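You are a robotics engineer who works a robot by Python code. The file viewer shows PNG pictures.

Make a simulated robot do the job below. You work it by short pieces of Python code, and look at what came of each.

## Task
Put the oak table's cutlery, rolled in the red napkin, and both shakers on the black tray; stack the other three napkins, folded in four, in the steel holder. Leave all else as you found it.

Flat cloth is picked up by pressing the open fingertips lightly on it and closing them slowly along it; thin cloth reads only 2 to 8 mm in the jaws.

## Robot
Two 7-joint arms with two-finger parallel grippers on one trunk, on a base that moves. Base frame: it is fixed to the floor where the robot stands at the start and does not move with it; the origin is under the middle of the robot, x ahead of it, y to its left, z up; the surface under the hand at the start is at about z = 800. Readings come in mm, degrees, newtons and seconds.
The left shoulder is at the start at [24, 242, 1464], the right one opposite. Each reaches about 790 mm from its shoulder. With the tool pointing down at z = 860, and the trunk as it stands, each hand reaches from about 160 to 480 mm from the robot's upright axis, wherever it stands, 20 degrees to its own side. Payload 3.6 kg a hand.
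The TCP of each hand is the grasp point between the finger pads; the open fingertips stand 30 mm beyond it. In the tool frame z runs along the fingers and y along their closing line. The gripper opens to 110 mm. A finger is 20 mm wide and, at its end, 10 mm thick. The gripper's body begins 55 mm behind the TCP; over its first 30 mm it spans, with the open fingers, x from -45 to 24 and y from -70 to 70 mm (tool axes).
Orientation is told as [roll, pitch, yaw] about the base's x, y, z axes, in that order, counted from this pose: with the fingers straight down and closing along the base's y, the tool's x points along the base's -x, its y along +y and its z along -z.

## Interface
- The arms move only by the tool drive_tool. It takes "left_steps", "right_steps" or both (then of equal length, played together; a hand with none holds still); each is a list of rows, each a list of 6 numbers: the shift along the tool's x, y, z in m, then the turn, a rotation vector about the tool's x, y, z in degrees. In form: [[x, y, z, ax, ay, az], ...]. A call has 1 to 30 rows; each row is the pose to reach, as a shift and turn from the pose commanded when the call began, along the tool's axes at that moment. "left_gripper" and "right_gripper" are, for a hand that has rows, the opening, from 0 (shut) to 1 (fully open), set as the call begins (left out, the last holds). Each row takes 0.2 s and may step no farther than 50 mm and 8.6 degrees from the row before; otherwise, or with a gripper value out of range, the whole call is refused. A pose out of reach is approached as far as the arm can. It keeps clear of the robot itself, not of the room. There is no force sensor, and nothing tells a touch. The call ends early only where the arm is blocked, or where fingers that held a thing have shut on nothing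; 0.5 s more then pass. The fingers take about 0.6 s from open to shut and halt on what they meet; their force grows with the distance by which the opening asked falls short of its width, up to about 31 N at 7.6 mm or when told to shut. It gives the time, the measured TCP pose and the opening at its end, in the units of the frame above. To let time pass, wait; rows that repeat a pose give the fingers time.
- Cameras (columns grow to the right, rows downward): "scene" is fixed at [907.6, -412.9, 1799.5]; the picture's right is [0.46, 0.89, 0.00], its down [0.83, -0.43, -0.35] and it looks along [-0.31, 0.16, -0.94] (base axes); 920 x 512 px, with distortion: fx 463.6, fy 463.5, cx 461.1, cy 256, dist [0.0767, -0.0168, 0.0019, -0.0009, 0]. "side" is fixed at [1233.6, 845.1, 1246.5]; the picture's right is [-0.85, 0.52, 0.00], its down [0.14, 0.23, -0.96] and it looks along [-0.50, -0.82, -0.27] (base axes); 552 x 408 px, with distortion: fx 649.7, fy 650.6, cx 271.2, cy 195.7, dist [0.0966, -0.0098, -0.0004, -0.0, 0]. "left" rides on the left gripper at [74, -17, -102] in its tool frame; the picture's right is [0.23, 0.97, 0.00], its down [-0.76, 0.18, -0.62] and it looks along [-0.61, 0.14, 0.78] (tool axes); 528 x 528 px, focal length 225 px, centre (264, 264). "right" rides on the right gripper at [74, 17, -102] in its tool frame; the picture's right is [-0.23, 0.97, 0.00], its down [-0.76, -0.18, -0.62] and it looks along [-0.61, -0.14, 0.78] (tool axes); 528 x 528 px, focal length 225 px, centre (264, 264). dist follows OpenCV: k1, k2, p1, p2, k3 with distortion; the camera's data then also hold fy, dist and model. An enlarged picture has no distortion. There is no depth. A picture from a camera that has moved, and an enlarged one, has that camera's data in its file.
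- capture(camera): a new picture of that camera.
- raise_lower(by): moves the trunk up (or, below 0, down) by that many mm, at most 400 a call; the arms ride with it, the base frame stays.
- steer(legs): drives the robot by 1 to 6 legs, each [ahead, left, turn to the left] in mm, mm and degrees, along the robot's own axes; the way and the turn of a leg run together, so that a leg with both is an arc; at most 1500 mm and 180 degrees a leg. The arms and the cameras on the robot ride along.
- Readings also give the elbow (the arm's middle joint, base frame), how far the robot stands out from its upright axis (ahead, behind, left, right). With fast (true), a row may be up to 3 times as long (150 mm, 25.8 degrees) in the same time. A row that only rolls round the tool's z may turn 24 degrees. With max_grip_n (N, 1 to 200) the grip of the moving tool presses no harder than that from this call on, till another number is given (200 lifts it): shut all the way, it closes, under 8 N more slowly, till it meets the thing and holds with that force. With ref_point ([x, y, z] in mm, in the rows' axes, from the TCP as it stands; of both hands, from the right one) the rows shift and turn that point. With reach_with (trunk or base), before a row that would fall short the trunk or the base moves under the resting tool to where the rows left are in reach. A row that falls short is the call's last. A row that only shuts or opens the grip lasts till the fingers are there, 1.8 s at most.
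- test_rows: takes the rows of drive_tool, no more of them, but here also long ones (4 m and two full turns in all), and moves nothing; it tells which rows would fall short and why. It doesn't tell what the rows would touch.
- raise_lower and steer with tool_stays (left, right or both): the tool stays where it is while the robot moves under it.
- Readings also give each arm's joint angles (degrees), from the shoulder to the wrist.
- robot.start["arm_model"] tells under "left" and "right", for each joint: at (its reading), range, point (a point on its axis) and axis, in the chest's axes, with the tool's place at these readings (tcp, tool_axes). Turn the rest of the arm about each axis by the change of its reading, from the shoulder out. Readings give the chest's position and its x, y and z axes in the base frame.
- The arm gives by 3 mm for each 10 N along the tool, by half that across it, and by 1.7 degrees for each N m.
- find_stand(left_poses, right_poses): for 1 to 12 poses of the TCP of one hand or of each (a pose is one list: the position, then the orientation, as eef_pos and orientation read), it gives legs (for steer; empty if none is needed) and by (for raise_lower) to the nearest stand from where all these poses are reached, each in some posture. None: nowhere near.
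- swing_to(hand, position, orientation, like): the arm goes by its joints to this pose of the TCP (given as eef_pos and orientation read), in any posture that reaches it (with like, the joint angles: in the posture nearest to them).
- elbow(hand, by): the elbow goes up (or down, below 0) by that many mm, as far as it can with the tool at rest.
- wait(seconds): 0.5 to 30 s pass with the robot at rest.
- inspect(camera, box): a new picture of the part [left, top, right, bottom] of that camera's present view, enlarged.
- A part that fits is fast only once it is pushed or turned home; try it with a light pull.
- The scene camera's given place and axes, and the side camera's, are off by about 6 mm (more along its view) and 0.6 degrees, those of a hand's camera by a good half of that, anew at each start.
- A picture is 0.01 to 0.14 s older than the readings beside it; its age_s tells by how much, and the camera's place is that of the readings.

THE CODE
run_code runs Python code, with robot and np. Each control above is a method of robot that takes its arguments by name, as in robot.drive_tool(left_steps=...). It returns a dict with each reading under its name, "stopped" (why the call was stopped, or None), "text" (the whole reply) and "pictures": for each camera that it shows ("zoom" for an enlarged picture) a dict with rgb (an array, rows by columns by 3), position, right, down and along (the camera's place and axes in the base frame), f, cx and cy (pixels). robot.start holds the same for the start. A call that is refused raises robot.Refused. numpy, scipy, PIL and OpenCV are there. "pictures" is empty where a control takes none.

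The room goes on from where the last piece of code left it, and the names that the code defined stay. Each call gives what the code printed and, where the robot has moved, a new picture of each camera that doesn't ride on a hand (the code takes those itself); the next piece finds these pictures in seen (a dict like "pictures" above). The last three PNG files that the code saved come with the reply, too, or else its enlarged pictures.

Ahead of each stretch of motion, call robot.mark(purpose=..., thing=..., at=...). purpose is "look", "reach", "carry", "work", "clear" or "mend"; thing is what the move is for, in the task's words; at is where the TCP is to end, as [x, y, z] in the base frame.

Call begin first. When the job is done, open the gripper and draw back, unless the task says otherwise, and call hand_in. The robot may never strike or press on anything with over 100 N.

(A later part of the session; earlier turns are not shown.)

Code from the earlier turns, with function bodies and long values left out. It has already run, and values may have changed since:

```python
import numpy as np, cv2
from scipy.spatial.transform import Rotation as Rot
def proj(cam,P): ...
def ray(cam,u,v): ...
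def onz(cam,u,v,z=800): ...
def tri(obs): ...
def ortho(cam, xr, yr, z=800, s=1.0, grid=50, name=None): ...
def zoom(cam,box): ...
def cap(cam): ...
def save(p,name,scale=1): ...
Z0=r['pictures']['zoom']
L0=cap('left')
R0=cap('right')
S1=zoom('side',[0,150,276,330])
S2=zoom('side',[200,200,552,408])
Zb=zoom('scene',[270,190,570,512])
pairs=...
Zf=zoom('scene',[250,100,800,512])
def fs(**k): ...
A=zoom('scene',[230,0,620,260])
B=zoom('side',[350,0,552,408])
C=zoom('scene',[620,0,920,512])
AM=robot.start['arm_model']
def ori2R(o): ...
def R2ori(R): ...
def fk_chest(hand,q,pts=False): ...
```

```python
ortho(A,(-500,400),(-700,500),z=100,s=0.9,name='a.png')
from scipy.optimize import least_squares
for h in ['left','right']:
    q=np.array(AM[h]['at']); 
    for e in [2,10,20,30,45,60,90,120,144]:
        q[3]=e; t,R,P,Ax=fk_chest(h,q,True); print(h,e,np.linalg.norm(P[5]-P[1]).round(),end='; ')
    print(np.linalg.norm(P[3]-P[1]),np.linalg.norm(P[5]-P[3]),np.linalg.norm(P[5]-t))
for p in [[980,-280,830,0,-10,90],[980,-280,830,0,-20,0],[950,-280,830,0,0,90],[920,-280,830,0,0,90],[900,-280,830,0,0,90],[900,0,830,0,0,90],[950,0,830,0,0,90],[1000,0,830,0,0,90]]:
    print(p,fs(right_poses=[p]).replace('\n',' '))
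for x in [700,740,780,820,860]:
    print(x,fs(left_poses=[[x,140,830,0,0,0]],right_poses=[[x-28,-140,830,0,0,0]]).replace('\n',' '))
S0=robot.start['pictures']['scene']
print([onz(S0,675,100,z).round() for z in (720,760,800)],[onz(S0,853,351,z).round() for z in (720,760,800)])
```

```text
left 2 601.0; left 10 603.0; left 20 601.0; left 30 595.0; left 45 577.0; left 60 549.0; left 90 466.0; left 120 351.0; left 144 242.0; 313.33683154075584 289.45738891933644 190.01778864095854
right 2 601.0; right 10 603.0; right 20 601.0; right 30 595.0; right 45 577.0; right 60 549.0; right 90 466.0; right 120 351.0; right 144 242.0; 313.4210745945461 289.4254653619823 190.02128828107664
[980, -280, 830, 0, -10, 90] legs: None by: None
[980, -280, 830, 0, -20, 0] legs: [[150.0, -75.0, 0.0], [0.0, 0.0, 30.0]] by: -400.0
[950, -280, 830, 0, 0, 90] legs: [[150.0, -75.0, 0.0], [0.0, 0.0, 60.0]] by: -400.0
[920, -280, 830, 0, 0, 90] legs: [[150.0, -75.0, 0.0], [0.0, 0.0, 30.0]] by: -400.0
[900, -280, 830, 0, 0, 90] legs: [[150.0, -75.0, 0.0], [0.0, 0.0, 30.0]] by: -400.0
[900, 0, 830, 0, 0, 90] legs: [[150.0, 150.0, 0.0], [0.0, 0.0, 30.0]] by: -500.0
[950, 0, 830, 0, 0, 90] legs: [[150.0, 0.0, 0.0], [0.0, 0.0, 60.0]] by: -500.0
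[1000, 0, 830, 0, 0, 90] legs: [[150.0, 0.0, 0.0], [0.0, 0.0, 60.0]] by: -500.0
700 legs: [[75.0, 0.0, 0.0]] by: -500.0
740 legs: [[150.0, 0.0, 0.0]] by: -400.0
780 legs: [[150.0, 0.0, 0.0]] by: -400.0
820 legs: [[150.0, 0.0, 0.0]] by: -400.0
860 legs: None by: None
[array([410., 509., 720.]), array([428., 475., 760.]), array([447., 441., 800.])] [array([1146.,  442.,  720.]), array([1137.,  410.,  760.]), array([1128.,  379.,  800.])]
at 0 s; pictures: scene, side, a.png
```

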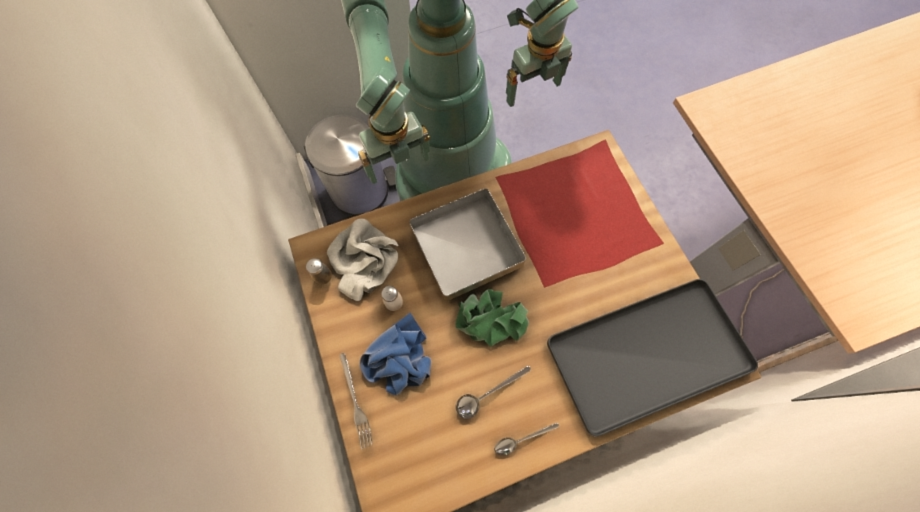

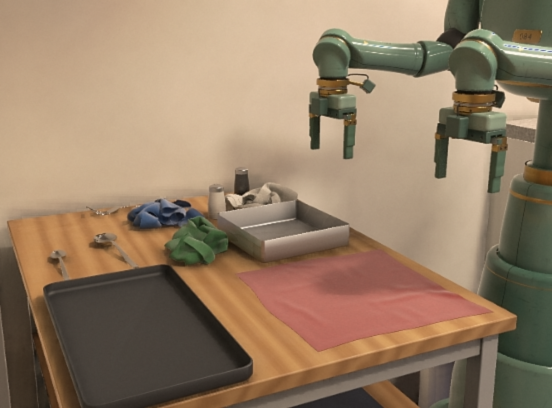

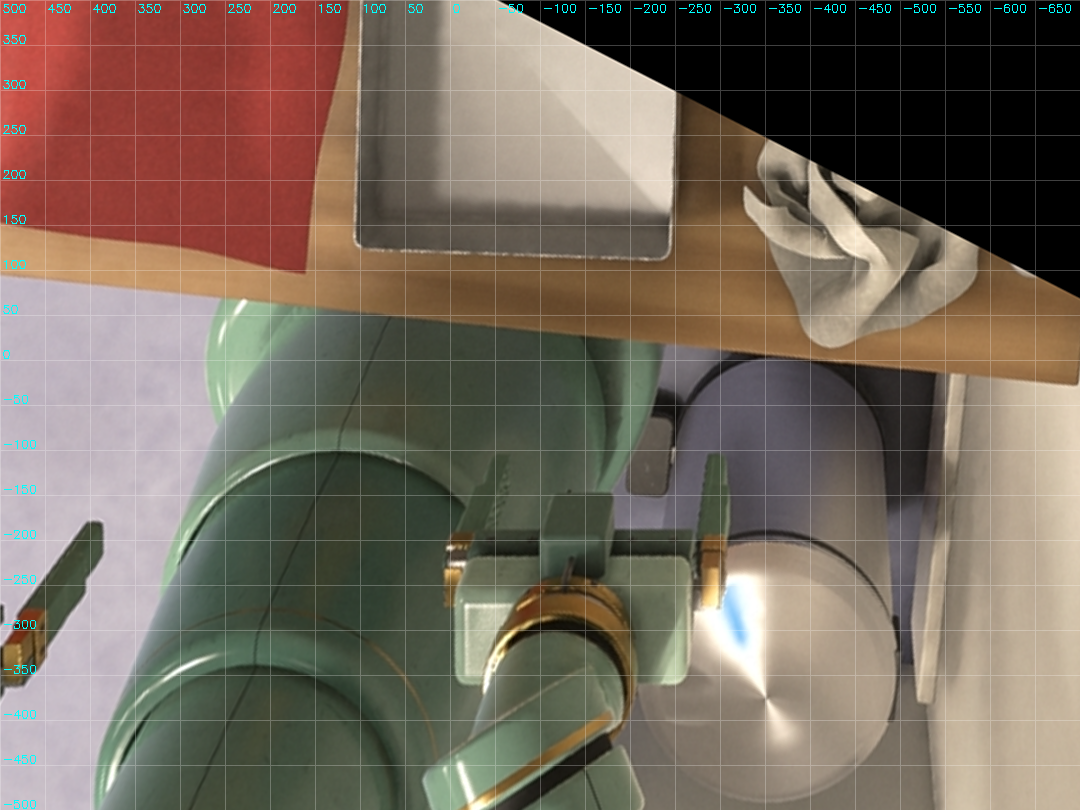

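```python
ST=robot.start
def tippts(st,h):
    p=np.array(st[h+'_eef_pos']);R=ori2R(st[h+'_orientation']);w=st[h+'_opening']/2
    return {(s,):p+R@np.array([0,s*(w+5),30]) for s in(-1,1)}
def crop6(camname,P,half=30,cam=None):
    cam=cam or ST['pictures'][camname]
    u,v=proj(cam,P)
    return zoom(camname,[u-half,v-half,u+half,v+half])
def patch(z,P,half=70,sc=2,marks=None):
    u,v=proj(z,P); u0,v0=int(u-half),int(v-half)
    im=np.zeros((2*half,2*half,3),np.uint8); src=z['rgb']
    M=np.array([[sc,0,-u0*sc+(sc-1)/2],[0,sc,-v0*sc+(sc-1)/2]],float)
    im=cv2.warpAffine(np.ascontiguousarray(src),M,(2*half*sc,2*half*sc),flags=cv2.INTER_CUBIC)
    return im,M
def fingerbox(st,h,s):
    p=np.array(st[h+'_eef_pos']);R=ori2R(st[h+'_orientation']);w=st[h+'_opening']/2
    return np.array([p+R@np.array([a,s*(w+b),30]) for a,b in [(-10,0),(10,0),(10,10),(-10,10)]])
tiles=[];TZ={}
for cn in ['scene','side']:
    row=[]
    for h in ['left','right']:
        for s in(1,-1):
            fb=fingerbox(ST,h,s); z=crop6(cn,fb.mean(0),half=36)
            im,M=patch(z,fb.mean(0),half=80,sc=2)
            q=proj(z,fb)@M[:,:2].T+M[:,2]
            for a in q: cv2.circle(im,tuple(int(round(t)) for t in a),2,(255,0,0),-1)
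            row.append(im);TZ[cn,h,s]=(z,M,q)
            print(cn,h,s,z['f'],q.round().tolist())
    tiles.append(np.hstack(row))
save(np.vstack(tiles),'t.png')
```

```text
scene left 1 3358.2 [[167.0, 219.0], [100.0, 128.0], [154.0, 105.0], [221.0, 195.0]]
scene left -1 3350.7 [[221.0, 195.0], [157.0, 102.0], [101.0, 126.0], [164.0, 220.0]]
scene right 1 3317.2 [[160.0, 226.0], [101.0, 124.0], [161.0, 97.0], [220.0, 199.0]]
scene right -1 3306.2 [[220.0, 201.0], [165.0, 95.0], [103.0, 123.0], [157.0, 229.0]]
side left 1 3739.8 [[90.0, 163.0], [180.0, 144.0], [234.0, 159.0], [144.0, 177.0]]
side left -1 3726.9 [[141.0, 176.0], [229.0, 160.0], [183.0, 148.0], [96.0, 164.0]]
side right 1 3718.3 [[103.0, 163.0], [187.0, 151.0], [220.0, 161.0], [136.0, 173.0]]
side right -1 3718.3 [[135.0, 172.0], [217.0, 161.0], [188.0, 153.0], [106.0, 163.0]]
at 0 s; pictures: t.png
```

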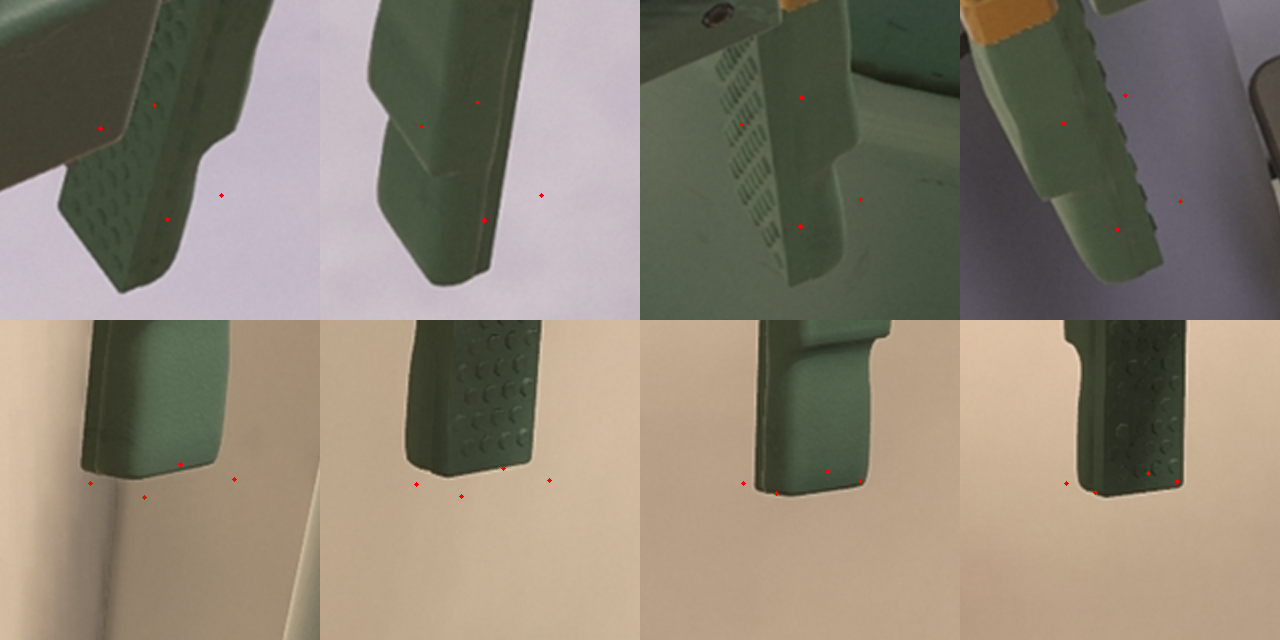

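```python
tiles=[]
for h,cam in [('left',L0),('right',R0)]:
    row=[]
    for s in(1,-1):
        fb=fingerbox(ST,h,s); z=crop6(h,fb.mean(0),half=44,cam=cam)
        im,M=patch(z,fb.mean(0),half=160,sc=1)
        q=proj(z,fb)@M[:,:2].T+M[:,2]
        for a in q: cv2.circle(im,tuple(int(round(t)) for t in a),2,(255,0,0),-1)
        row.append(im);TZ[h,h,s]=(z,M,q)
        print(h,s,z['f'],q.round().tolist())
    tiles+=row
feat={'redNR':(432,-70,798),'redNL':(463,222,798),'redFR':(729,-110,798),'redFL':(760,187,798),'tabNL':(442,247,797),'tabNR':(358,-578,797),'pep':(474,-538,873),'salt':(602,-421,873)}
FZ={}
def feattile(cn,k,half=80):
    cam={'left':L0,'right':R0}.get(cn)
    z=crop6(cn,np.array(feat[k],float),half=44,cam=cam); im,M=patch(z,np.array(feat[k],float),half=half,sc=1); FZ[cn,k]=(z,M)
    return im
r1=np.hstack([feattile('scene',k,80) for k in feat])
r2=np.hstack([feattile('side',k,80) for k in feat])
r3=np.hstack([feattile(c,k,80) for c,k in [('right','redNR'),('right','tabNR'),('right','pep'),('left','redNR'),('left','redNL'),('left','tabNL')]]+[np.zeros((160,320,3),np.uint8)])
save(np.vstack([r1,r2,r3,np.hstack(tiles)]),'t.png')
```

```text
left 1 1351.9 [[85.0, 219.0], [160.0, 80.0], [241.0, 98.0], [161.0, 234.0]]
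left -1 1351.9 [[210.0, 253.0], [210.0, 82.0], [107.0, 59.0], [115.0, 234.0]]
right 1 1351.9 [[112.0, 253.0], [112.0, 81.0], [215.0, 59.0], [206.0, 234.0]]
right -1 1351.9 [[236.0, 219.0], [161.0, 81.0], [80.0, 98.0], [160.0, 234.0]]
Traceback (most recent call last):
  File "code9", line 21, in <module>
    r3=np.hstack([feattile(c,k,80) for c,k in [('right','redNR'),('right','tabNR'),('right','pep'),('left','redNR'),('left','redNL'),('left','tabNL')]]+[np.zeros((160,320,3),np.uint8)])
                  ~~~~~~~~^^^^^^^^
  File "code9", line 17, in feattile
    z=crop6(cn,np.array(feat[k],float),half=44,cam=cam); im,M=patch(z,np.array(feat[k],float),half=half,sc=1); FZ[cn,k]=(z,M)
  File "code8", line 9, in crop6
    return zoom(camname,[u-half,v-half,u+half,v+half])
  File "code2", line 49, in zoom
    return robot.inspect(camera=cam,box=[int(b) for b in box])['pictures']['zoom']
           ~~~~~~~~~~~~~^^^^^^^^^^^^^^^^^^^^^^^^^^^^^^^^^^^^^^
Refused: -2 is not a number from 0 to 528
at 0 s; pictures: 060_zoom.png, 061_zoom.png, 062_zoom.png
```

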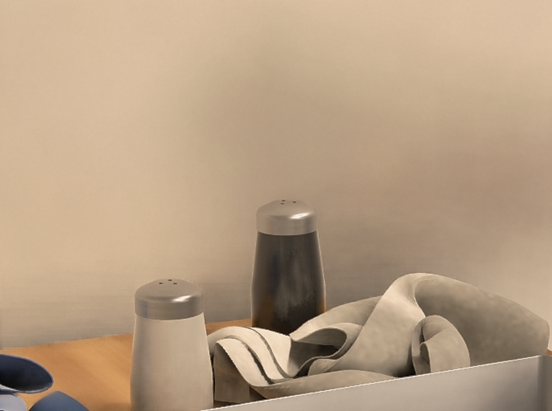

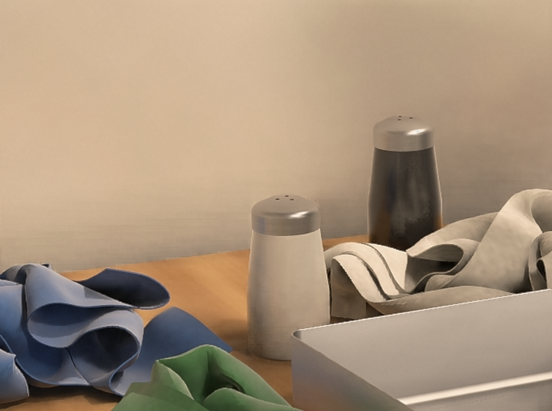

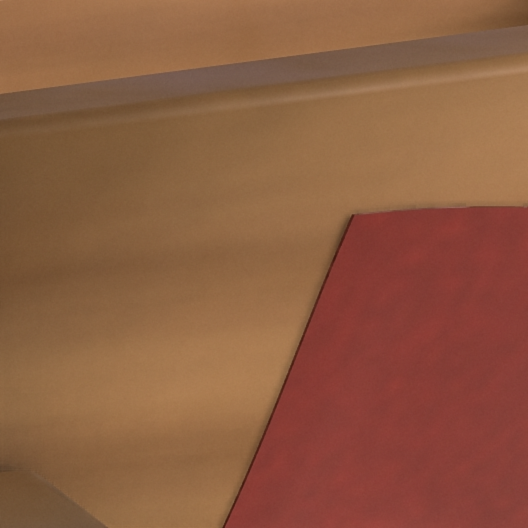

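```python
SIZE={'scene':(920,512),'side':(552,408),'left':(528,528),'right':(528,528)}
def zoom(cam,box):
    W,H=SIZE[cam]; b=[int(round(x)) for x in box]
    w,h=min(b[2]-b[0],W),min(b[3]-b[1],H)
    l=min(max(b[0],0),W-w); t=min(max(b[1],0),H-h)
    z=robot.inspect(camera=cam,box=[l,t,l+w,t+h])['pictures']['zoom']; z['name']=cam
    return z
def feattile(cn,k,half=80,sc=1):
    cam={'left':L0,'right':R0}.get(cn)
    z=crop6(cn,np.array(feat[k],float),half=44,cam=cam); im,M=patch(z,np.array(feat[k],float),half=half,sc=sc); FZ[cn,k]=(z,M)
    return im
r3=np.hstack([cv2.resize(feattile(c,k,160),(160,160),interpolation=cv2.INTER_AREA) for c,k in [('right','redNR'),('right','tabNR'),('right','pep'),('left','redNR'),('left','redNL'),('left','tabNL')]]+[np.zeros((160,320,3),np.uint8)])
save(np.vstack([r1,r2,r3,np.hstack(tiles)]),'t.png')
```

```text
at 0 s; pictures: t.png
```

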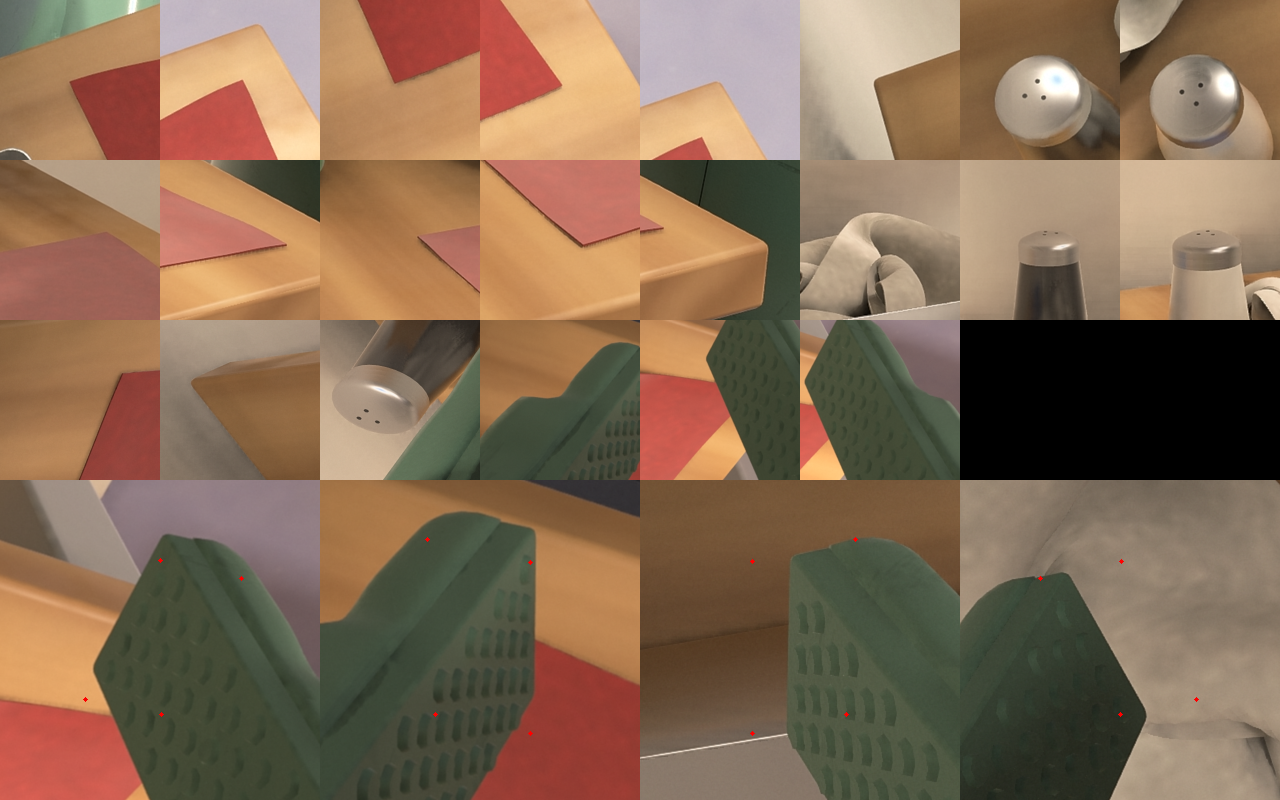

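```python
def unp(zM,pt):
    z,M=zM[0],zM[1]; return z,(pt[0]-M[0,2])/M[0,0],(pt[1]-M[1,2])/M[1,1]
def camaxes(c): 
    A_=np.stack([c['right'],c['down'],c['along']],1); U,_,Vt=np.linalg.svd(A_); return U@Vt
def corr(c,d,arm=None):
    A_=camaxes(c); A2=A_@Rot.from_rotvec(np.radians(d[3:])).as_matrix(); o=dict(c)
    o['position']=c['position']+A_@d[:3]+(0 if arm is None else arm); o['right'],o['down'],o['along']=A2.T
    return o
OBS=[] # (camname, cam, u, v, kind, key, sigma_rad)
def tool2w(st,h,p): return np.array(st[h+'_eef_pos'])+ori2R(st[h+'_orientation'])@np.array(p,float)
for cn,h,s,a,pt in [('scene','left',1,-10,(122,292)),('scene','left',1,10,(58,207)),('scene','left',-1,-10,(170,268)),('scene','right',1,-10,(151,286)),('scene','right',-1,-10,(204,263)),
   ('side','left',1,-10,(82,149)),('side','left',-1,-10,(128,157)),('side','left',-1,10,(211,141)),('side','right',1,-10,(115,169)),('side','right',-1,-10,(145,177)),('side','right',-1,10,(224,166)),
   ('left','left',1,10,(163,54)),('left','left',1,-10,(93,188)),('left','left',-1,10,(215,48)),('left','left',-1,-10,(214,213)),
   ('right','right',1,10,(150,76)),('right','right',1,-10,(147,255)),('right','right',-1,10,(108,92)),('right','right',-1,-10,(186,235))]:
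    z,u,v=unp(TZ[cn,h,s],pt); OBS.append((cn,z,u,v,'tip',(h,tool2w(ST,h,[a,s*55,30])),0.0006 if cn in('scene','side') else 0.003))
fo={('scene','redNR'):(70,81),('scene','redNL'):(83,80),('scene','redFR'):(74,83),('scene','redFL'):(81,86),('scene','tabNL'):(80,81),('scene','tabNR'):(74,79),('scene','pep'):(75,91),('scene','salt'):(73,94),
('side','redNR'):(107,72),('side','redNL'):(127,85),('side','redFR'):(98,77),('side','redFL'):(102,86),('side','tabNL'):(129,83),('side','pep'):(89,72),('side','salt'):(87,72),
('right','redNR'):(243,107),('right','tabNR'):(62,122),('right','pep'):(95,193)}
for (cn,k),pt in fo.items():
    z,u,v=unp(FZ[cn,k],pt); OBS.append((cn,z,u,v,'f',k,(0.0005 if cn!='right' else 0.002)*(3 if 'tab' in k else 1)))
for h,cam,pts in [('left',L0,[(186,459),(318,479),(589,520),(684,535),(530,651)]),('right',R0,[(99,602),(215,587),(553,546),(722,525),(410,812)])]:
    for i,pt in enumerate(pts): OBS.append((h,cam,(pt[0]+.5)/1.6-.5,(pt[1]+.5)/1.6-.5,'g',(h,i),0.004))
CN=['scene','side','left','right']; FK=list(feat)
def unpack(x):
    D={c:x[6*i:6*i+6] for i,c in enumerate(CN)}; arm={'left':x[24:27],'right':x[27:30]}
    g=x[30:37]; F={k:x[38+3*i:41+3*i] for i,k in enumerate(FK)}
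    return D,arm,g,x[37],F
def res(x):
    D,arm,g,zt,F=unpack(x); r=[]
    for cn,cam,u,v,kind,key,sg in OBS:
        c=corr(cam,D[cn],arm.get(cn))
        if kind=='tip': P=key[1]+arm[key[0]]
        elif kind=='f': P=F[key]
        else:
            h,i=key; P=tool2w(ST,h,[g[0],[-g[2],-g[3],g[3],g[2]][i],g[1]] if i<4 else g[4:7])+arm[h]
        r+=list((proj(c,P)-[u,v])/cam['f']/sg)
    for c in CN: r+=list(D[c]/(np.array([4,4,7,.4,.4,.4])*(1 if c in('scene','side') else 0.65)))
    for h in arm: r+=list(arm[h]/2.2)
    for k in FK:
        if 'red' in k: r.append((F[k][2]-zt-1.5)/0.7)
        if 'tab' in k: r.append((F[k][2]-zt+1)/1.0)
    r.append((F['pep'][2]-F['salt'][2])/1.0)
    return np.array(r)
x0=np.concatenate([np.zeros(30),[15,-48,45,25,24,10,-70],[797]]+[feat[k] for k in FK]).astype(float)
sol=least_squares(res,x0); D,arm,g,zt,F=unpack(sol.x)
np.set_printoptions(precision=2,suppress=True,linewidth=160)
print(sol.cost,len(sol.fun));print(D,arm,g,zt);print(F)
cov=np.linalg.inv(sol.jac.T@sol.jac);print(np.sqrt(np.diag(cov))[:44])
print(sol.fun[:2*len(OBS)].round(1))
```

```text
23.643029284889444 131
{'scene': array([ 0.96, -2.27,  1.91,  0.41,  0.2 ,  0.08]), 'side': array([ 4.13, -1.46,  8.52, -0.07, -0.16,  0.13]), 'left': array([-0.94,  3.38, -0.31, -0.1 ,  0.12, -0.04]), 'right': array([ 0.46, -2.43, 11.84,  0.04,  0.24, -0.06])} {'left': array([ 1.86, -3.37,  1.21]), 'right': array([ 0.19,  2.92, -1.47])} [ 24.08 -63.47  44.87  24.6   25.65   6.45 -86.9 ] 799.6765954457497
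{'redNR': array([423.71, -65.28, 801.27]), 'redNL': array([457.15, 233.36, 800.94]), 'redFR': array([ 722.96, -104.87,  801.15]), 'redFL': array([756.62, 194.07, 801.06]), 'tabNL': array([435.05, 257.37, 799.  ]), 'tabNR': array([ 350.21, -570.66,  798.95]), 'pep': array([ 472.02, -532.22,  877.52]), 'salt': array([ 599.87, -417.29,  877.46])}
[3.05 3.   3.14 0.17 0.16 0.12 2.72 2.73 3.74 0.11 0.12 0.13 0.44 0.48 0.4  0.19 0.17 0.13 0.37 0.43 0.37 0.17 0.12 0.1  1.49 1.55 1.5  1.58 1.55 1.52 0.72
 0.55 0.62 0.36 0.89 0.18 0.37 1.62 1.62 1.57 1.63 1.75 1.84 1.65]
[-0.2  0.3 -0.9 -1.1  1.2  0.4 -0.9 -0.1  0.8 -0.4 -0.7 -0.7 -0.2  0.6  1.1  0.6 -0.2 -0.3 -0.2 -0.3  0.5 -0.3  0.4 -1.3 -0.9  0.4  0.3 -0.6  0.3  1.6 -0.3
 -0.9 -0.5  1.  -0.1 -0.7  1.5  0.8 -0.6  0.2  0.1 -0.2  0.   0.2  0.1  0.6 -0.2 -0.1  0.1  0.5  0.4  0.1 -0.  -0.3 -0.3  0.5 -0.1 -0.1  0.2 -0.1  0.4 -0.3
 -0.1  0.5 -0.1  0.2 -0.4  0.1  0.6  0.1  0.  -0.5 -0.4 -0.   0.1 -0.3 -0.3 -0.2 -0.3  0.4  0.1  0.2  0.   0.1  0.2  0.4 -0.1  0.7 -0.3 -0.3  0.  -0.5 -0.
 -0.1]
at 0 s; pictures: none, as the robot has not moved
```

```python
DC={k:v.copy() for k,v in D.items()}; ARM={k:v.copy() for k,v in arm.items()}
def fix(c,name):
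    o=corr(c,DC[name]); o['name']=name; return o
def Z(name,box): return fix(zoom(name,box),name)
def C_(name): return fix(cap(name),name)
SC=fix(ST['pictures']['scene'],'scene'); SD=fix(ST['pictures']['side'],'side')
def Zat(name,P,rad):
    c={'scene':SC,'side':SD}.get(name) or C_(name)
    P=np.array(P,float); u,v=proj(c,P); h=rad*c['f']/((P-c['position'])@c['along'])
    return Z(name,[u-h,v-h,u+h,v+h])
# table frame
O=np.array([435.0,257.4,0]); e=F['tabNL'][:2]-F['tabNR'][:2]; PSI=np.degrees(np.arctan2(-e[0],e[1])); print(PSI)
RT=Rot.from_euler('z',PSI,degrees=True).as_matrix()
def W(u,v,z=800): return O+RT@np.array([u,v,z],float)
def T(p): return RT.T@(np.array(p,float)-O)
def orthoT(cam,ur,vr,z=800,s=1.0,grid=50,name=None):
    c=dict(cam); c['position']=T(cam['position'])
    for k in('right','down','along'): c[k]=RT.T@cam[k]
    return ortho(c,ur,vr,z,s,grid,name)
def onT(cam,u,v,z=800): return T(onz(cam,u,v,z))
for k in F: print(k,T(F[k]))
z1=Zat('scene',W(530,-540),130); a=orthoT(z1,(430,650),(-680,-400),z=806,s=3,grid=20,name='a.png')
z2=Zat('scene',W(360,-770),130); b=orthoT(z2,(220,500),(-880,-680),z=810,s=3,grid=20,name='b.png')
z3=Z('scene',[250,100,800,512]); orthoT(z3,(-30,680),(-860,40),z=800,s=1.2,name='o.png')
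```

```text
-5.850221176541347
redNR [  21.66 -322.15  801.27]
redNL [ 24.48 -21.66 800.94]
redFR [ 323.39 -331.03  801.15]
redFL [326.4  -30.22 801.06]
tabNL [  0.06  -0.03 799.  ]
tabNR [   0.06 -832.39  798.95]
pep [ 117.31 -781.73  877.52]
salt [ 232.78 -654.37  877.46]
at 0 s; pictures: a.png, b.png, o.png
```

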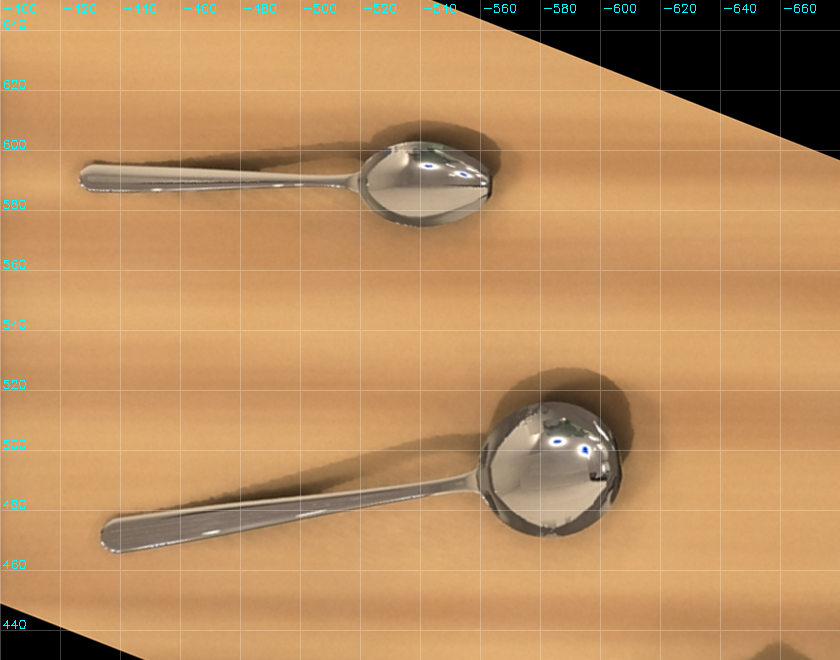

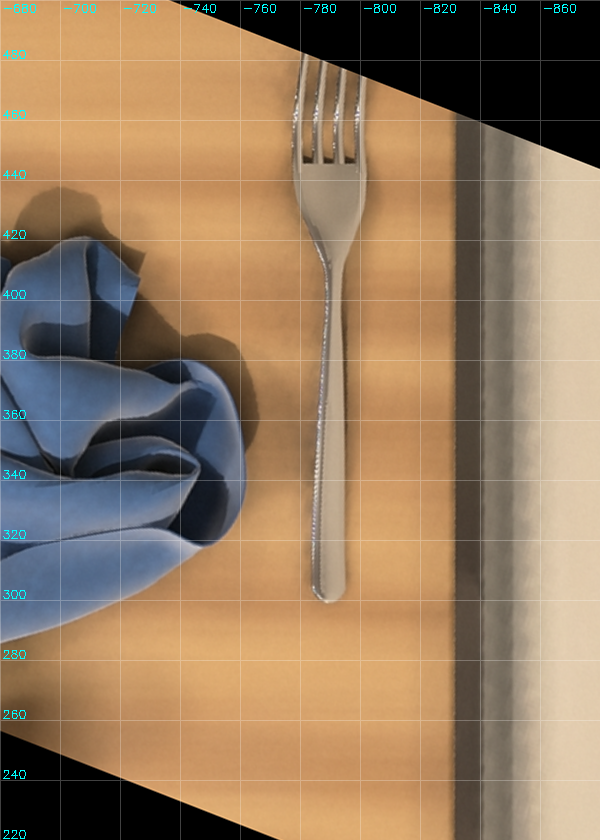

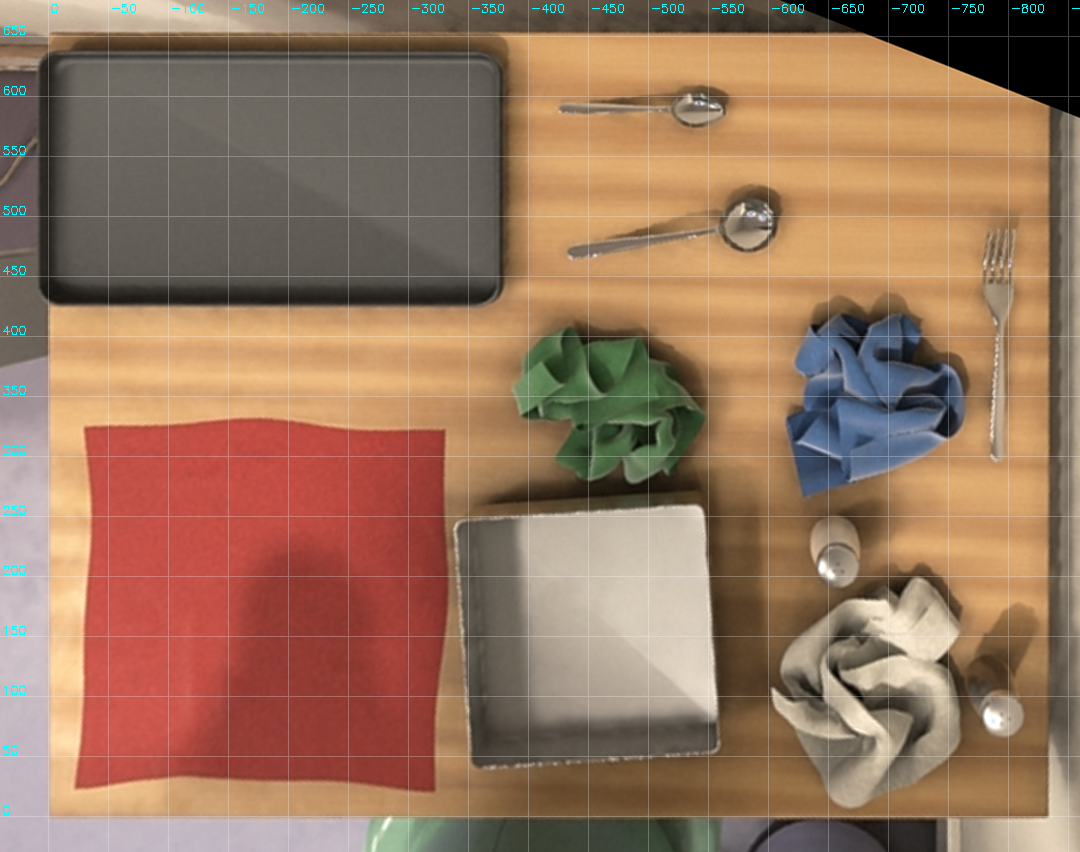

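```python
from scipy.interpolate import PchipInterpolator
from scipy.spatial.transform import Slerp
LAST=ST; CMD={}
def meas(h,st=None):
    st=st or LAST; return np.array(st[h+'_eef_pos'],float),ori2R(st[h+'_orientation'])
def sync():
    for h in('left','right'): CMD[h]=meas(h)
sync()
def RofT(yaw=0,lu=0,lv=0):
    # fingers point toward +u by lu and toward +v by lv degrees
    lean=Rot.from_rotvec(np.radians([lv,-lu,0])).as_matrix()
    return RT@lean@Rot.from_euler('z',yaw,degrees=True).as_matrix()@np.diag([-1.,1,-1])
def P_(u,v,z,yaw=0,lu=0,lv=0):
    # pose by the middle of the fingertips, in the table frame
    R=RofT(yaw,lu,lv); return W(u,v,z)-30*R[:,2],R
def tipT(pose): return T(pose[0]+30*pose[1][:,2])
def rel(base,pose):
    return list(base[1].T@(pose[0]-base[0])/1000)+list(np.degrees(Rot.from_matrix(base[1].T@pose[1]).as_rotvec()))
def testp(h,pose):
    return robot.test_rows(**{h+'_steps':[rel(CMD[h],pose)]})['text']
for x in (560,600,640,680,700,720):
    print(x,testp('right',(np.array([x,-242,830.]),ori2R([0,0,0]))))
    print('--')
print([T(onz(fix(A,'scene'),u/1.5,v/1.5,20)).round() for u,v in [(598,535),(592,487),(575,548),(562,492)]], [T(onz(fix(A,'scene'),u/1.5,v/1.5,0)).round() for u,v in [(470,628),(540,612),(575,555),(420,605)]])
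Lc=fix(L0,'left');Rc=fix(R0,'right')
print(T(onz(Lc,470/1.6,240/1.6,0)),T(onz(Rc,325/1.6,200/1.6,0)),T(onz(Rc,640/1.6,152/1.6,0)), T([-3.1,-2.7,0]))
```

```text
560 right hand would fall short: row 1 (row 1: the arm is stretched; short by 95.0 mm and 0.0 degrees; the last pose is in reach with the trunk moved by -250.0 mm; with reach_with the robot looks for a place from which the rows are in reach)
--
600 right hand would fall short: row 1 (row 1: the arm is stretched; short by 127.0 mm and 0.0 degrees; the last pose is in reach with the trunk moved by -300.0 mm; with reach_with the robot looks for a place from which the rows are in reach)
--
640 right hand would fall short: row 1 (row 1: the arm is stretched; short by 160.0 mm and 0.0 degrees; the last pose is in reach with the trunk moved by -350.0 mm; with reach_with the robot looks for a place from which the rows are in reach)
--
680 right hand would fall short: row 1 (row 1: the arm is stretched; short by 193.0 mm and 0.0 degrees; the last pose is in reach with the trunk moved by -450.0 mm; with reach_with the robot looks for a place from which the rows are in reach)
--
700 right hand would fall short: row 1 (row 1: the arm is stretched; short by 211.0 mm and 0.0 degrees; the last pose is in reach with the trunk moved by -450.0 mm; with reach_with the robot looks for a place from which the rows are in reach)
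--
720 right hand would fall short: row 1 (row 1: the arm is stretched; short by 229.0 mm and 0.0 degrees; the last pose is in reach with the trunk moved by -500.0 mm; with reach_with the robot looks for a place from which the rows are in reach)
--
[array([-511., -506.,   20.]), array([-591., -489.,   20.]), array([-503., -544.,   20.]), array([-599., -532.,   20.])] [array([-446., -723.,    0.]), array([-434., -622.,    0.]), array([-504., -547.,    0.]), array([-508., -780.,    0.])]
[ 33.53 -20.96   0.  ] [  38.1  -798.41    0.  ] [ 30.26 -28.74   0.  ] [-409.31 -303.4     0.  ]
at 0 s; pictures: scene, side
```

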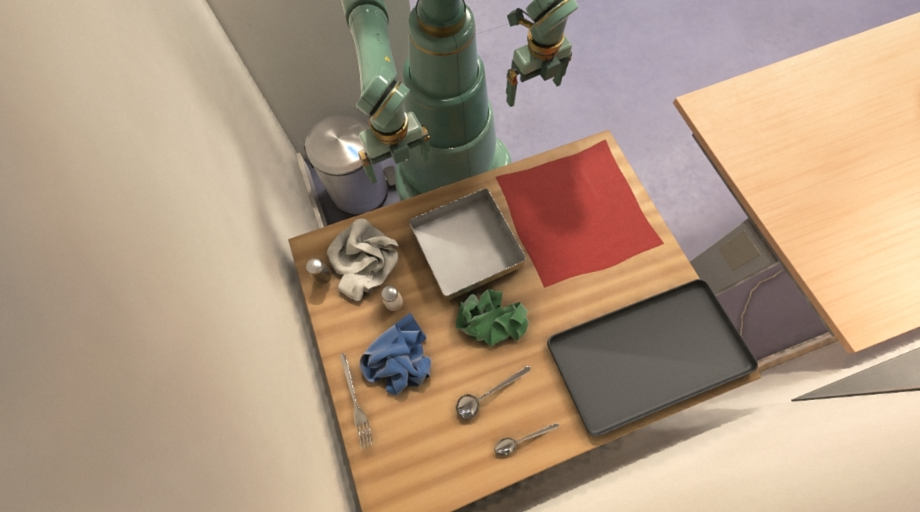

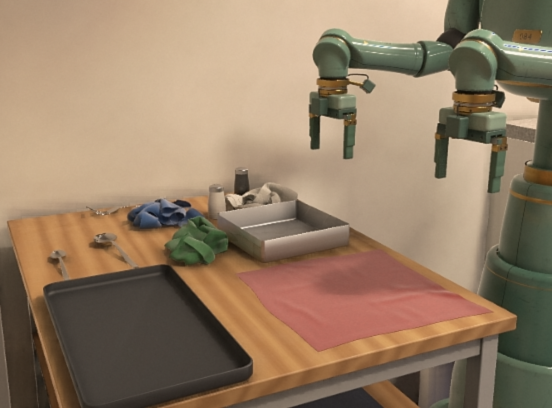

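```python
HANDS=('left','right')
def show(st=None):
    st=st or LAST
    print('t',st['time'],'stopped',st['stopped'])
    for h in HANDS:
        m=meas(h,st); print(h,'tip',tipT(m).round(1),'cmd',tipT(CMD[h]).round(1),'ori',st[h+'_orientation'],'open',st[h+'_opening'],'elb',T(st[h+'_elbow']).round(),'q',st[h+'_joint angles'])
    b=st['robot x, y, heading']; print('base',T([b[0],b[1],0])[:2].round(),round(b[2]-PSI,1),'chest',T(st['chest position']).round(),'bow',round(np.degrees(np.arccos(st['chest axes'][2][2])),1),st['trunk travel left (down, up)'])
def mkrows(ways,speeds=None,blend=40,rot=7.5,ease=True):
    hs=list(ways); n=len(ways[hs[0]])
    speeds=[42]*n if speeds is None else ([speeds]*n if np.isscalar(speeds) else speeds)
    X=np.array([[0.]*6*len(hs)]+[sum([rel(CMD[h],ways[h][i]) for h in hs],[]) for i in range(n)])
    for j in range(len(hs)): X[:,6*j:6*j+3]*=1000
    def dist(d,ang=1.0): return max(max(np.linalg.norm(d[6*j:6*j+3]),ang*np.linalg.norm(d[6*j+3:6*j+6])) for j in range(len(hs)))
    L=[max(dist(X[i+1]-X[i],2.0),1e-6) for i in range(n)]
    bl=[blend]*n if np.isscalar(blend) else list(blend)+[0]
    pts=[X[0]];sp=[speeds[0]]
    def line(a,b,s):
        m=max(2,int(dist(b-a,5))); 
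        for t in np.linspace(0,1,m+1)[1:]: pts.append(a+(b-a)*t); sp.append(s)
    for i in range(n):
        if i<n-1 and bl[i]>0:
            fa=min(0.5 if i>0 else 0.8,bl[i]/L[i]); fb=min(0.5 if i<n-2 else 0.8,bl[i]/L[i+1])
            a=X[i+1]+(X[i]-X[i+1])*fa; b=X[i+1]+(X[i+2]-X[i+1])*fb
            line(pts[-1],a,speeds[i])
            for t in np.linspace(0,1,41)[1:]:
                pts.append((1-t)**2*a+2*t*(1-t)*X[i+1]+t*t*b); sp.append(speeds[i]*(1-t)+speeds[i+1]*t)
        else: line(pts[-1],X[i+1],speeds[i])
    pts=np.array(pts); sp=np.array(sp)
    c=np.array([0]+[dist(pts[k+1]-pts[k],sp[k+1]/rot)/sp[k+1] for k in range(len(pts)-1)]).cumsum()+np.arange(len(pts))*1e-9
    tot=c[-1]
    m=int(np.ceil(tot+(1.2 if ease else 0))); m=max(m,1)
    w=np.ones(m)
    if ease and m>=3: w[0]=0.45;w[-1]=0.4
    while tot/w.sum()>1.0: w=np.insert(w,1,1.0) if len(w)>1 else np.ones(2)
    cs=np.cumsum(w)/w.sum()*tot
    Y=np.stack([np.interp(cs,c,pts[:,k]) for k in range(pts.shape[1])],1)
    out={}
    for j,h in enumerate(hs):
        y=Y[:,6*j:6*j+6]
        out[h]=[(CMD[h][0]+CMD[h][1]@r[:3],CMD[h][1]@Rot.from_rotvec(np.radians(r[3:])).as_matrix()) for r in y]
    return out
def play(poses,lg=None,rg=None,check=True,quiet=False,**kw):
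    global LAST
    hs=list(poses); n=len(poses[hs[0]])
    for a in range(0,n,30):
        args={h+'_steps':[rel(CMD[h],p) for p in poses[h][a:a+30]] for h in hs}
        if check:
            t=robot.test_rows(**args)['text']
            if 'short' in t and 'no row' not in t.lower(): print('TEST:',t); return False
        if a==0:
            if lg is not None: args['left_gripper']=min(1,lg/110)
            if rg is not None: args['right_gripper']=min(1,rg/110)
        LAST=robot.drive_tool(**args,**kw)
        if LAST['stopped'] or 'short' in LAST['text']:
            print(LAST['text']); sync(); return False
        for h in hs: CMD[h]=poses[h][min(a+30,n)-1]
    if not quiet: show()
    return True
def go(left=None,right=None,speeds=None,blend=40,rot=7.5,hold=0,ease=True,**kw):
    ways={h:w for h,w in(('left',left),('right',right)) if w is not None}
    ps=mkrows(ways,speeds,blend,rot,ease)
    for h in ps: ps[h]+= [ps[h][-1]]*hold
    return play(ps,**kw)
def grip(lg=None,rg=None,n=1,**kw):
    return play({h:[CMD[h]]*n for h,g in(('left',lg),('right',rg)) if g is not None},lg=lg,rg=rg,check=False,**kw)
def mark(purpose,thing,pose): robot.mark(purpose=purpose,thing=thing,at=[float(x) for x in (pose[0] if isinstance(pose,tuple) else pose)])
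def leg_to(u,v,th):
    b=LAST['robot x, y, heading']; d=W(u,v,0)[:2]-np.array(b[:2]); dth=th+PSI-b[2]
    a=np.radians(b[2]); dl=np.array([[np.cos(a),np.sin(a)],[-np.sin(a),np.cos(a)]])@d
    t=np.radians(dth)
    if abs(t)>1e-4:
        V=np.array([[np.sin(t),-(1-np.cos(t))],[1-np.cos(t),np.sin(t)]])/t; dl=np.linalg.solve(V,dl)
    return [float(dl[0]),float(dl[1]),float(dth)]
def steer(legs,**kw):
    global LAST
    LAST=robot.steer(legs=legs,**kw); sync(); show()
    if LAST['stopped']: print(LAST['text'])
def trunk(by,**kw):
    global LAST
    LAST=robot.raise_lower(by=by,**kw); sync(); show()
    if LAST['stopped']: print(LAST['text'])
print(testp('right',P_(100,-500,950)))
leg=leg_to(-240,-290,30); print(leg)
mark('reach','fork',P_(390,-791,802))
steer([leg]); print(LAST['text'])
```

```text
every row is in reach
[166.53154824891837, -39.36563665041739, 24.349778823458653]
t 3.3 stopped None
left tip [ 25.5 -58.  947.1] cmd [ 25.5 -58.  947.1] ori [0.3, -0.2, 24.5] open 109.9 elb [-262.  -35. 1162.] q [11.4, 0.9, -35.2, 88.5, 47.4, -119.6, 76.4]
right tip [ 236.6 -345.3  948.3] cmd [ 236.6 -345.3  948.3] ori [-0.2, -0.2, 24.6] open 109.9 elb [ -35. -445. 1159.] q [8.8, -1.5, 9.9, 89.7, 136.0, 120.2, 128.6]
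base [-241. -289.] 30.4 chest [-236. -286. 1464.] bow 0.0 [-577.0, 186.0]
time: 3.3
left_eef_pos: [454.4, 196.9, 977.1]
left_orientation: [0.3, -0.2, 24.5]
left_opening: 109.9
left_joint angles: [11.4, 0.9, -35.2, 88.5, 47.4, -119.6, 76.4]
left_elbow: [171.1, 249.0, 1161.9]
right_eef_pos: [635.0, -110.2, 978.3]
right_orientation: [-0.2, -0.2, 24.6]
right_opening: 109.9
right_joint angles: [8.8, -1.5, 9.9, 89.7, 136.0, 120.2, 128.6]
right_elbow: [355.1, -182.0, 1158.9]
trunk travel left (down, up): [-577.0, 186.0]
robot x, y, heading: [165.7, -5.1, 24.5]
stands out: [440.0, 300.0, 310.0, 360.0]
chest position: [170.7, -2.8, 1463.9]
chest axes: [[0.912, 0.41, -0.0093], [-0.41, 0.9121, 0.0001], [0.0085, 0.0037, 1.0]]
at 3 s; pictures: scene, side
```

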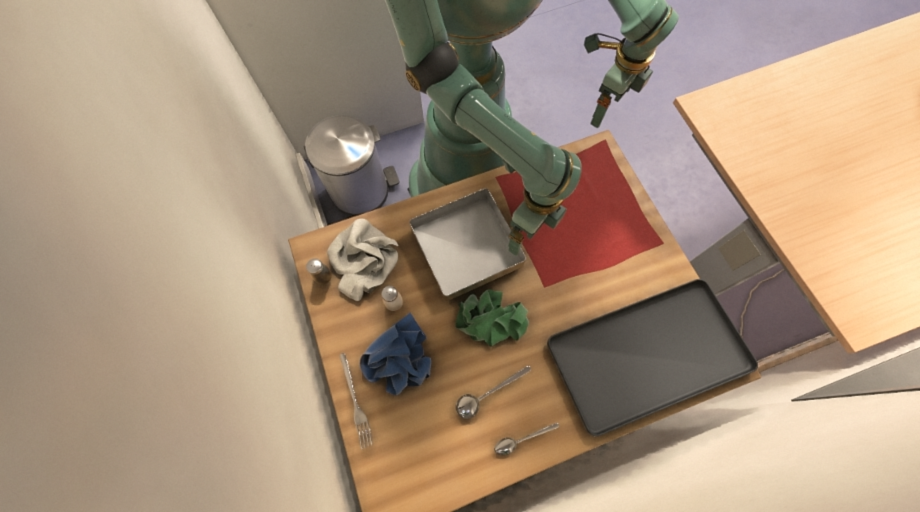

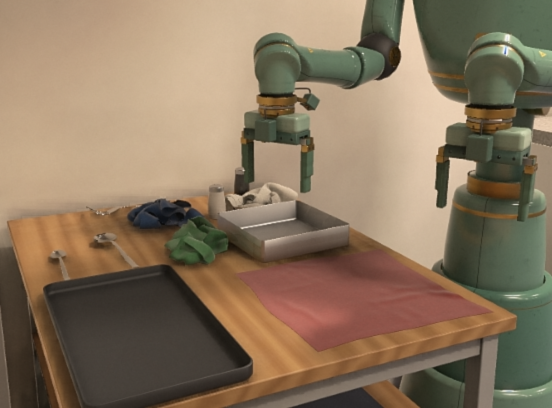

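```python
FL=dict(yaw=0,lu=10,lv=-10)
mark('reach','fork',P_(390,-791,802,**FL))
ok=go(left=[P_(-160,85,950,yaw=30)],right=[P_(350,-755,940,**FL)],rg=30)
if ok: trunk(-235,tool_stays='right')
```

```text
t 6.4 stopped None
left tip [-159.    85.7  950. ] cmd [-160.   85.  950.] ori [0.0, 0.1, 24.4] open 109.9 elb [-445.   49. 1193.] q [-12.5, 30.8, -16.1, 113.8, 60.5, -110.6, 61.2]
right tip [ 350.3 -755.   940. ] cmd [ 350. -755.  940.] ori [-10.1, -10.0, -5.1] open 30.0 elb [  75. -562. 1214.] q [21.5, 24.6, 62.5, 52.7, 145.5, 82.7, 123.0]
base [-241. -289.] 30.4 chest [-235. -285. 1464.] bow 0.8 [-577.0, 186.0]
t 10.3 stopped None
left tip [-159.3   85.2  715.7] cmd [-159.3   85.2  715.7] ori [0.1, 0.2, 24.1] open 109.9 elb [-441.  113.  993.] q [-8.5, 43.7, -26.2, 119.8, 60.5, -101.0, 69.7]
right tip [ 350.4 -754.1  940.3] cmd [ 350.4 -754.1  940.3] ori [-10.1, -9.9, -5.0] open 30.0 elb [  75. -641. 1007.] q [10.5, 40.8, 52.1, 92.2, 136.0, 149.6, 99.9]
base [-241. -289.] 30.4 chest [-203. -267. 1228.] bow 6.5 [-342.0, 421.0]
at 10 s; pictures: scene, side
```

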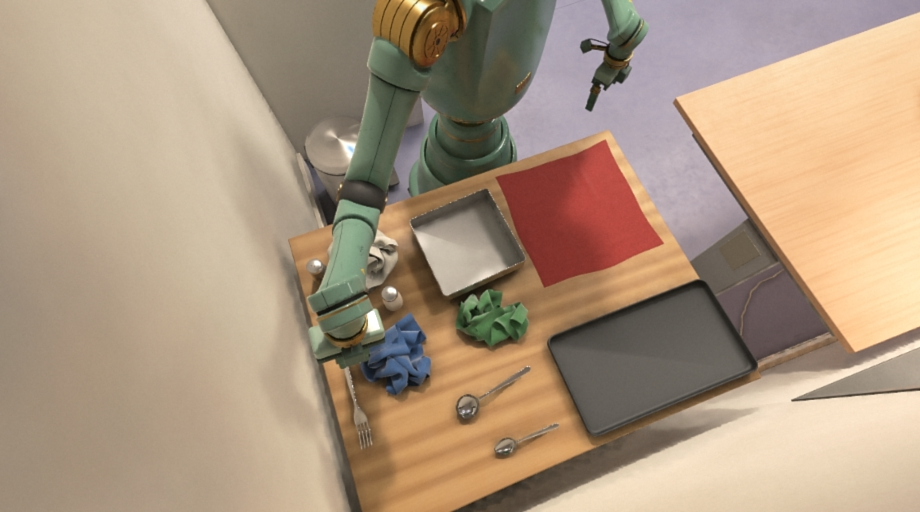

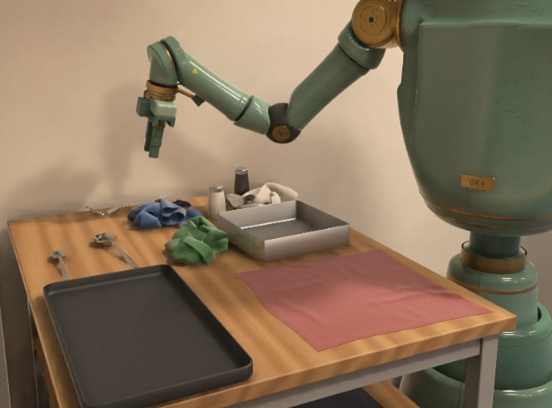

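```python
def handview(h,name,rad=150,sc=1.6,P=None):
    m=meas(h); P=m[0]+30*m[1][:,2] if P is None else P
    c=C_(h); u,v=proj(c,P); z=Z(h,[u-rad,v-rad,u+rad,v+rad]); save(z,name,sc); return z
go(right=[P_(385,-786,835,**FL)],speeds=35,rg=26)
hz=handview('right','h.png',rad=130)
orthoT(hz,(280,420),(-860,-720),z=812,s=4,grid=10,name='o.png')
sz=Zat('side',W(390,-790,830),110); save(sz,'s.png',1.6)
```

```text
t 11.8 stopped None
left tip [-158.9   85.4  715.1] cmd [-159.3   85.2  715.7] ori [0.1, 0.3, 24.1] open 109.9 elb [-441.  112.  993.] q [-8.4, 43.5, -26.2, 119.4, 60.4, -100.9, 69.5]
right tip [ 385.4 -787.   833.9] cmd [ 385. -786.  835.] ori [-10.0, -10.0, -5.0] open 25.9 elb [ 115. -583.  999.] q [26.2, 33.1, 60.1, 67.6, 139.2, 111.7, 107.5]
base [-241. -289.] 30.4 chest [-203. -267. 1229.] bow 6.4 [-342.0, 421.0]
at 12 s; pictures: scene, side, h.png, o.png, s.png
```

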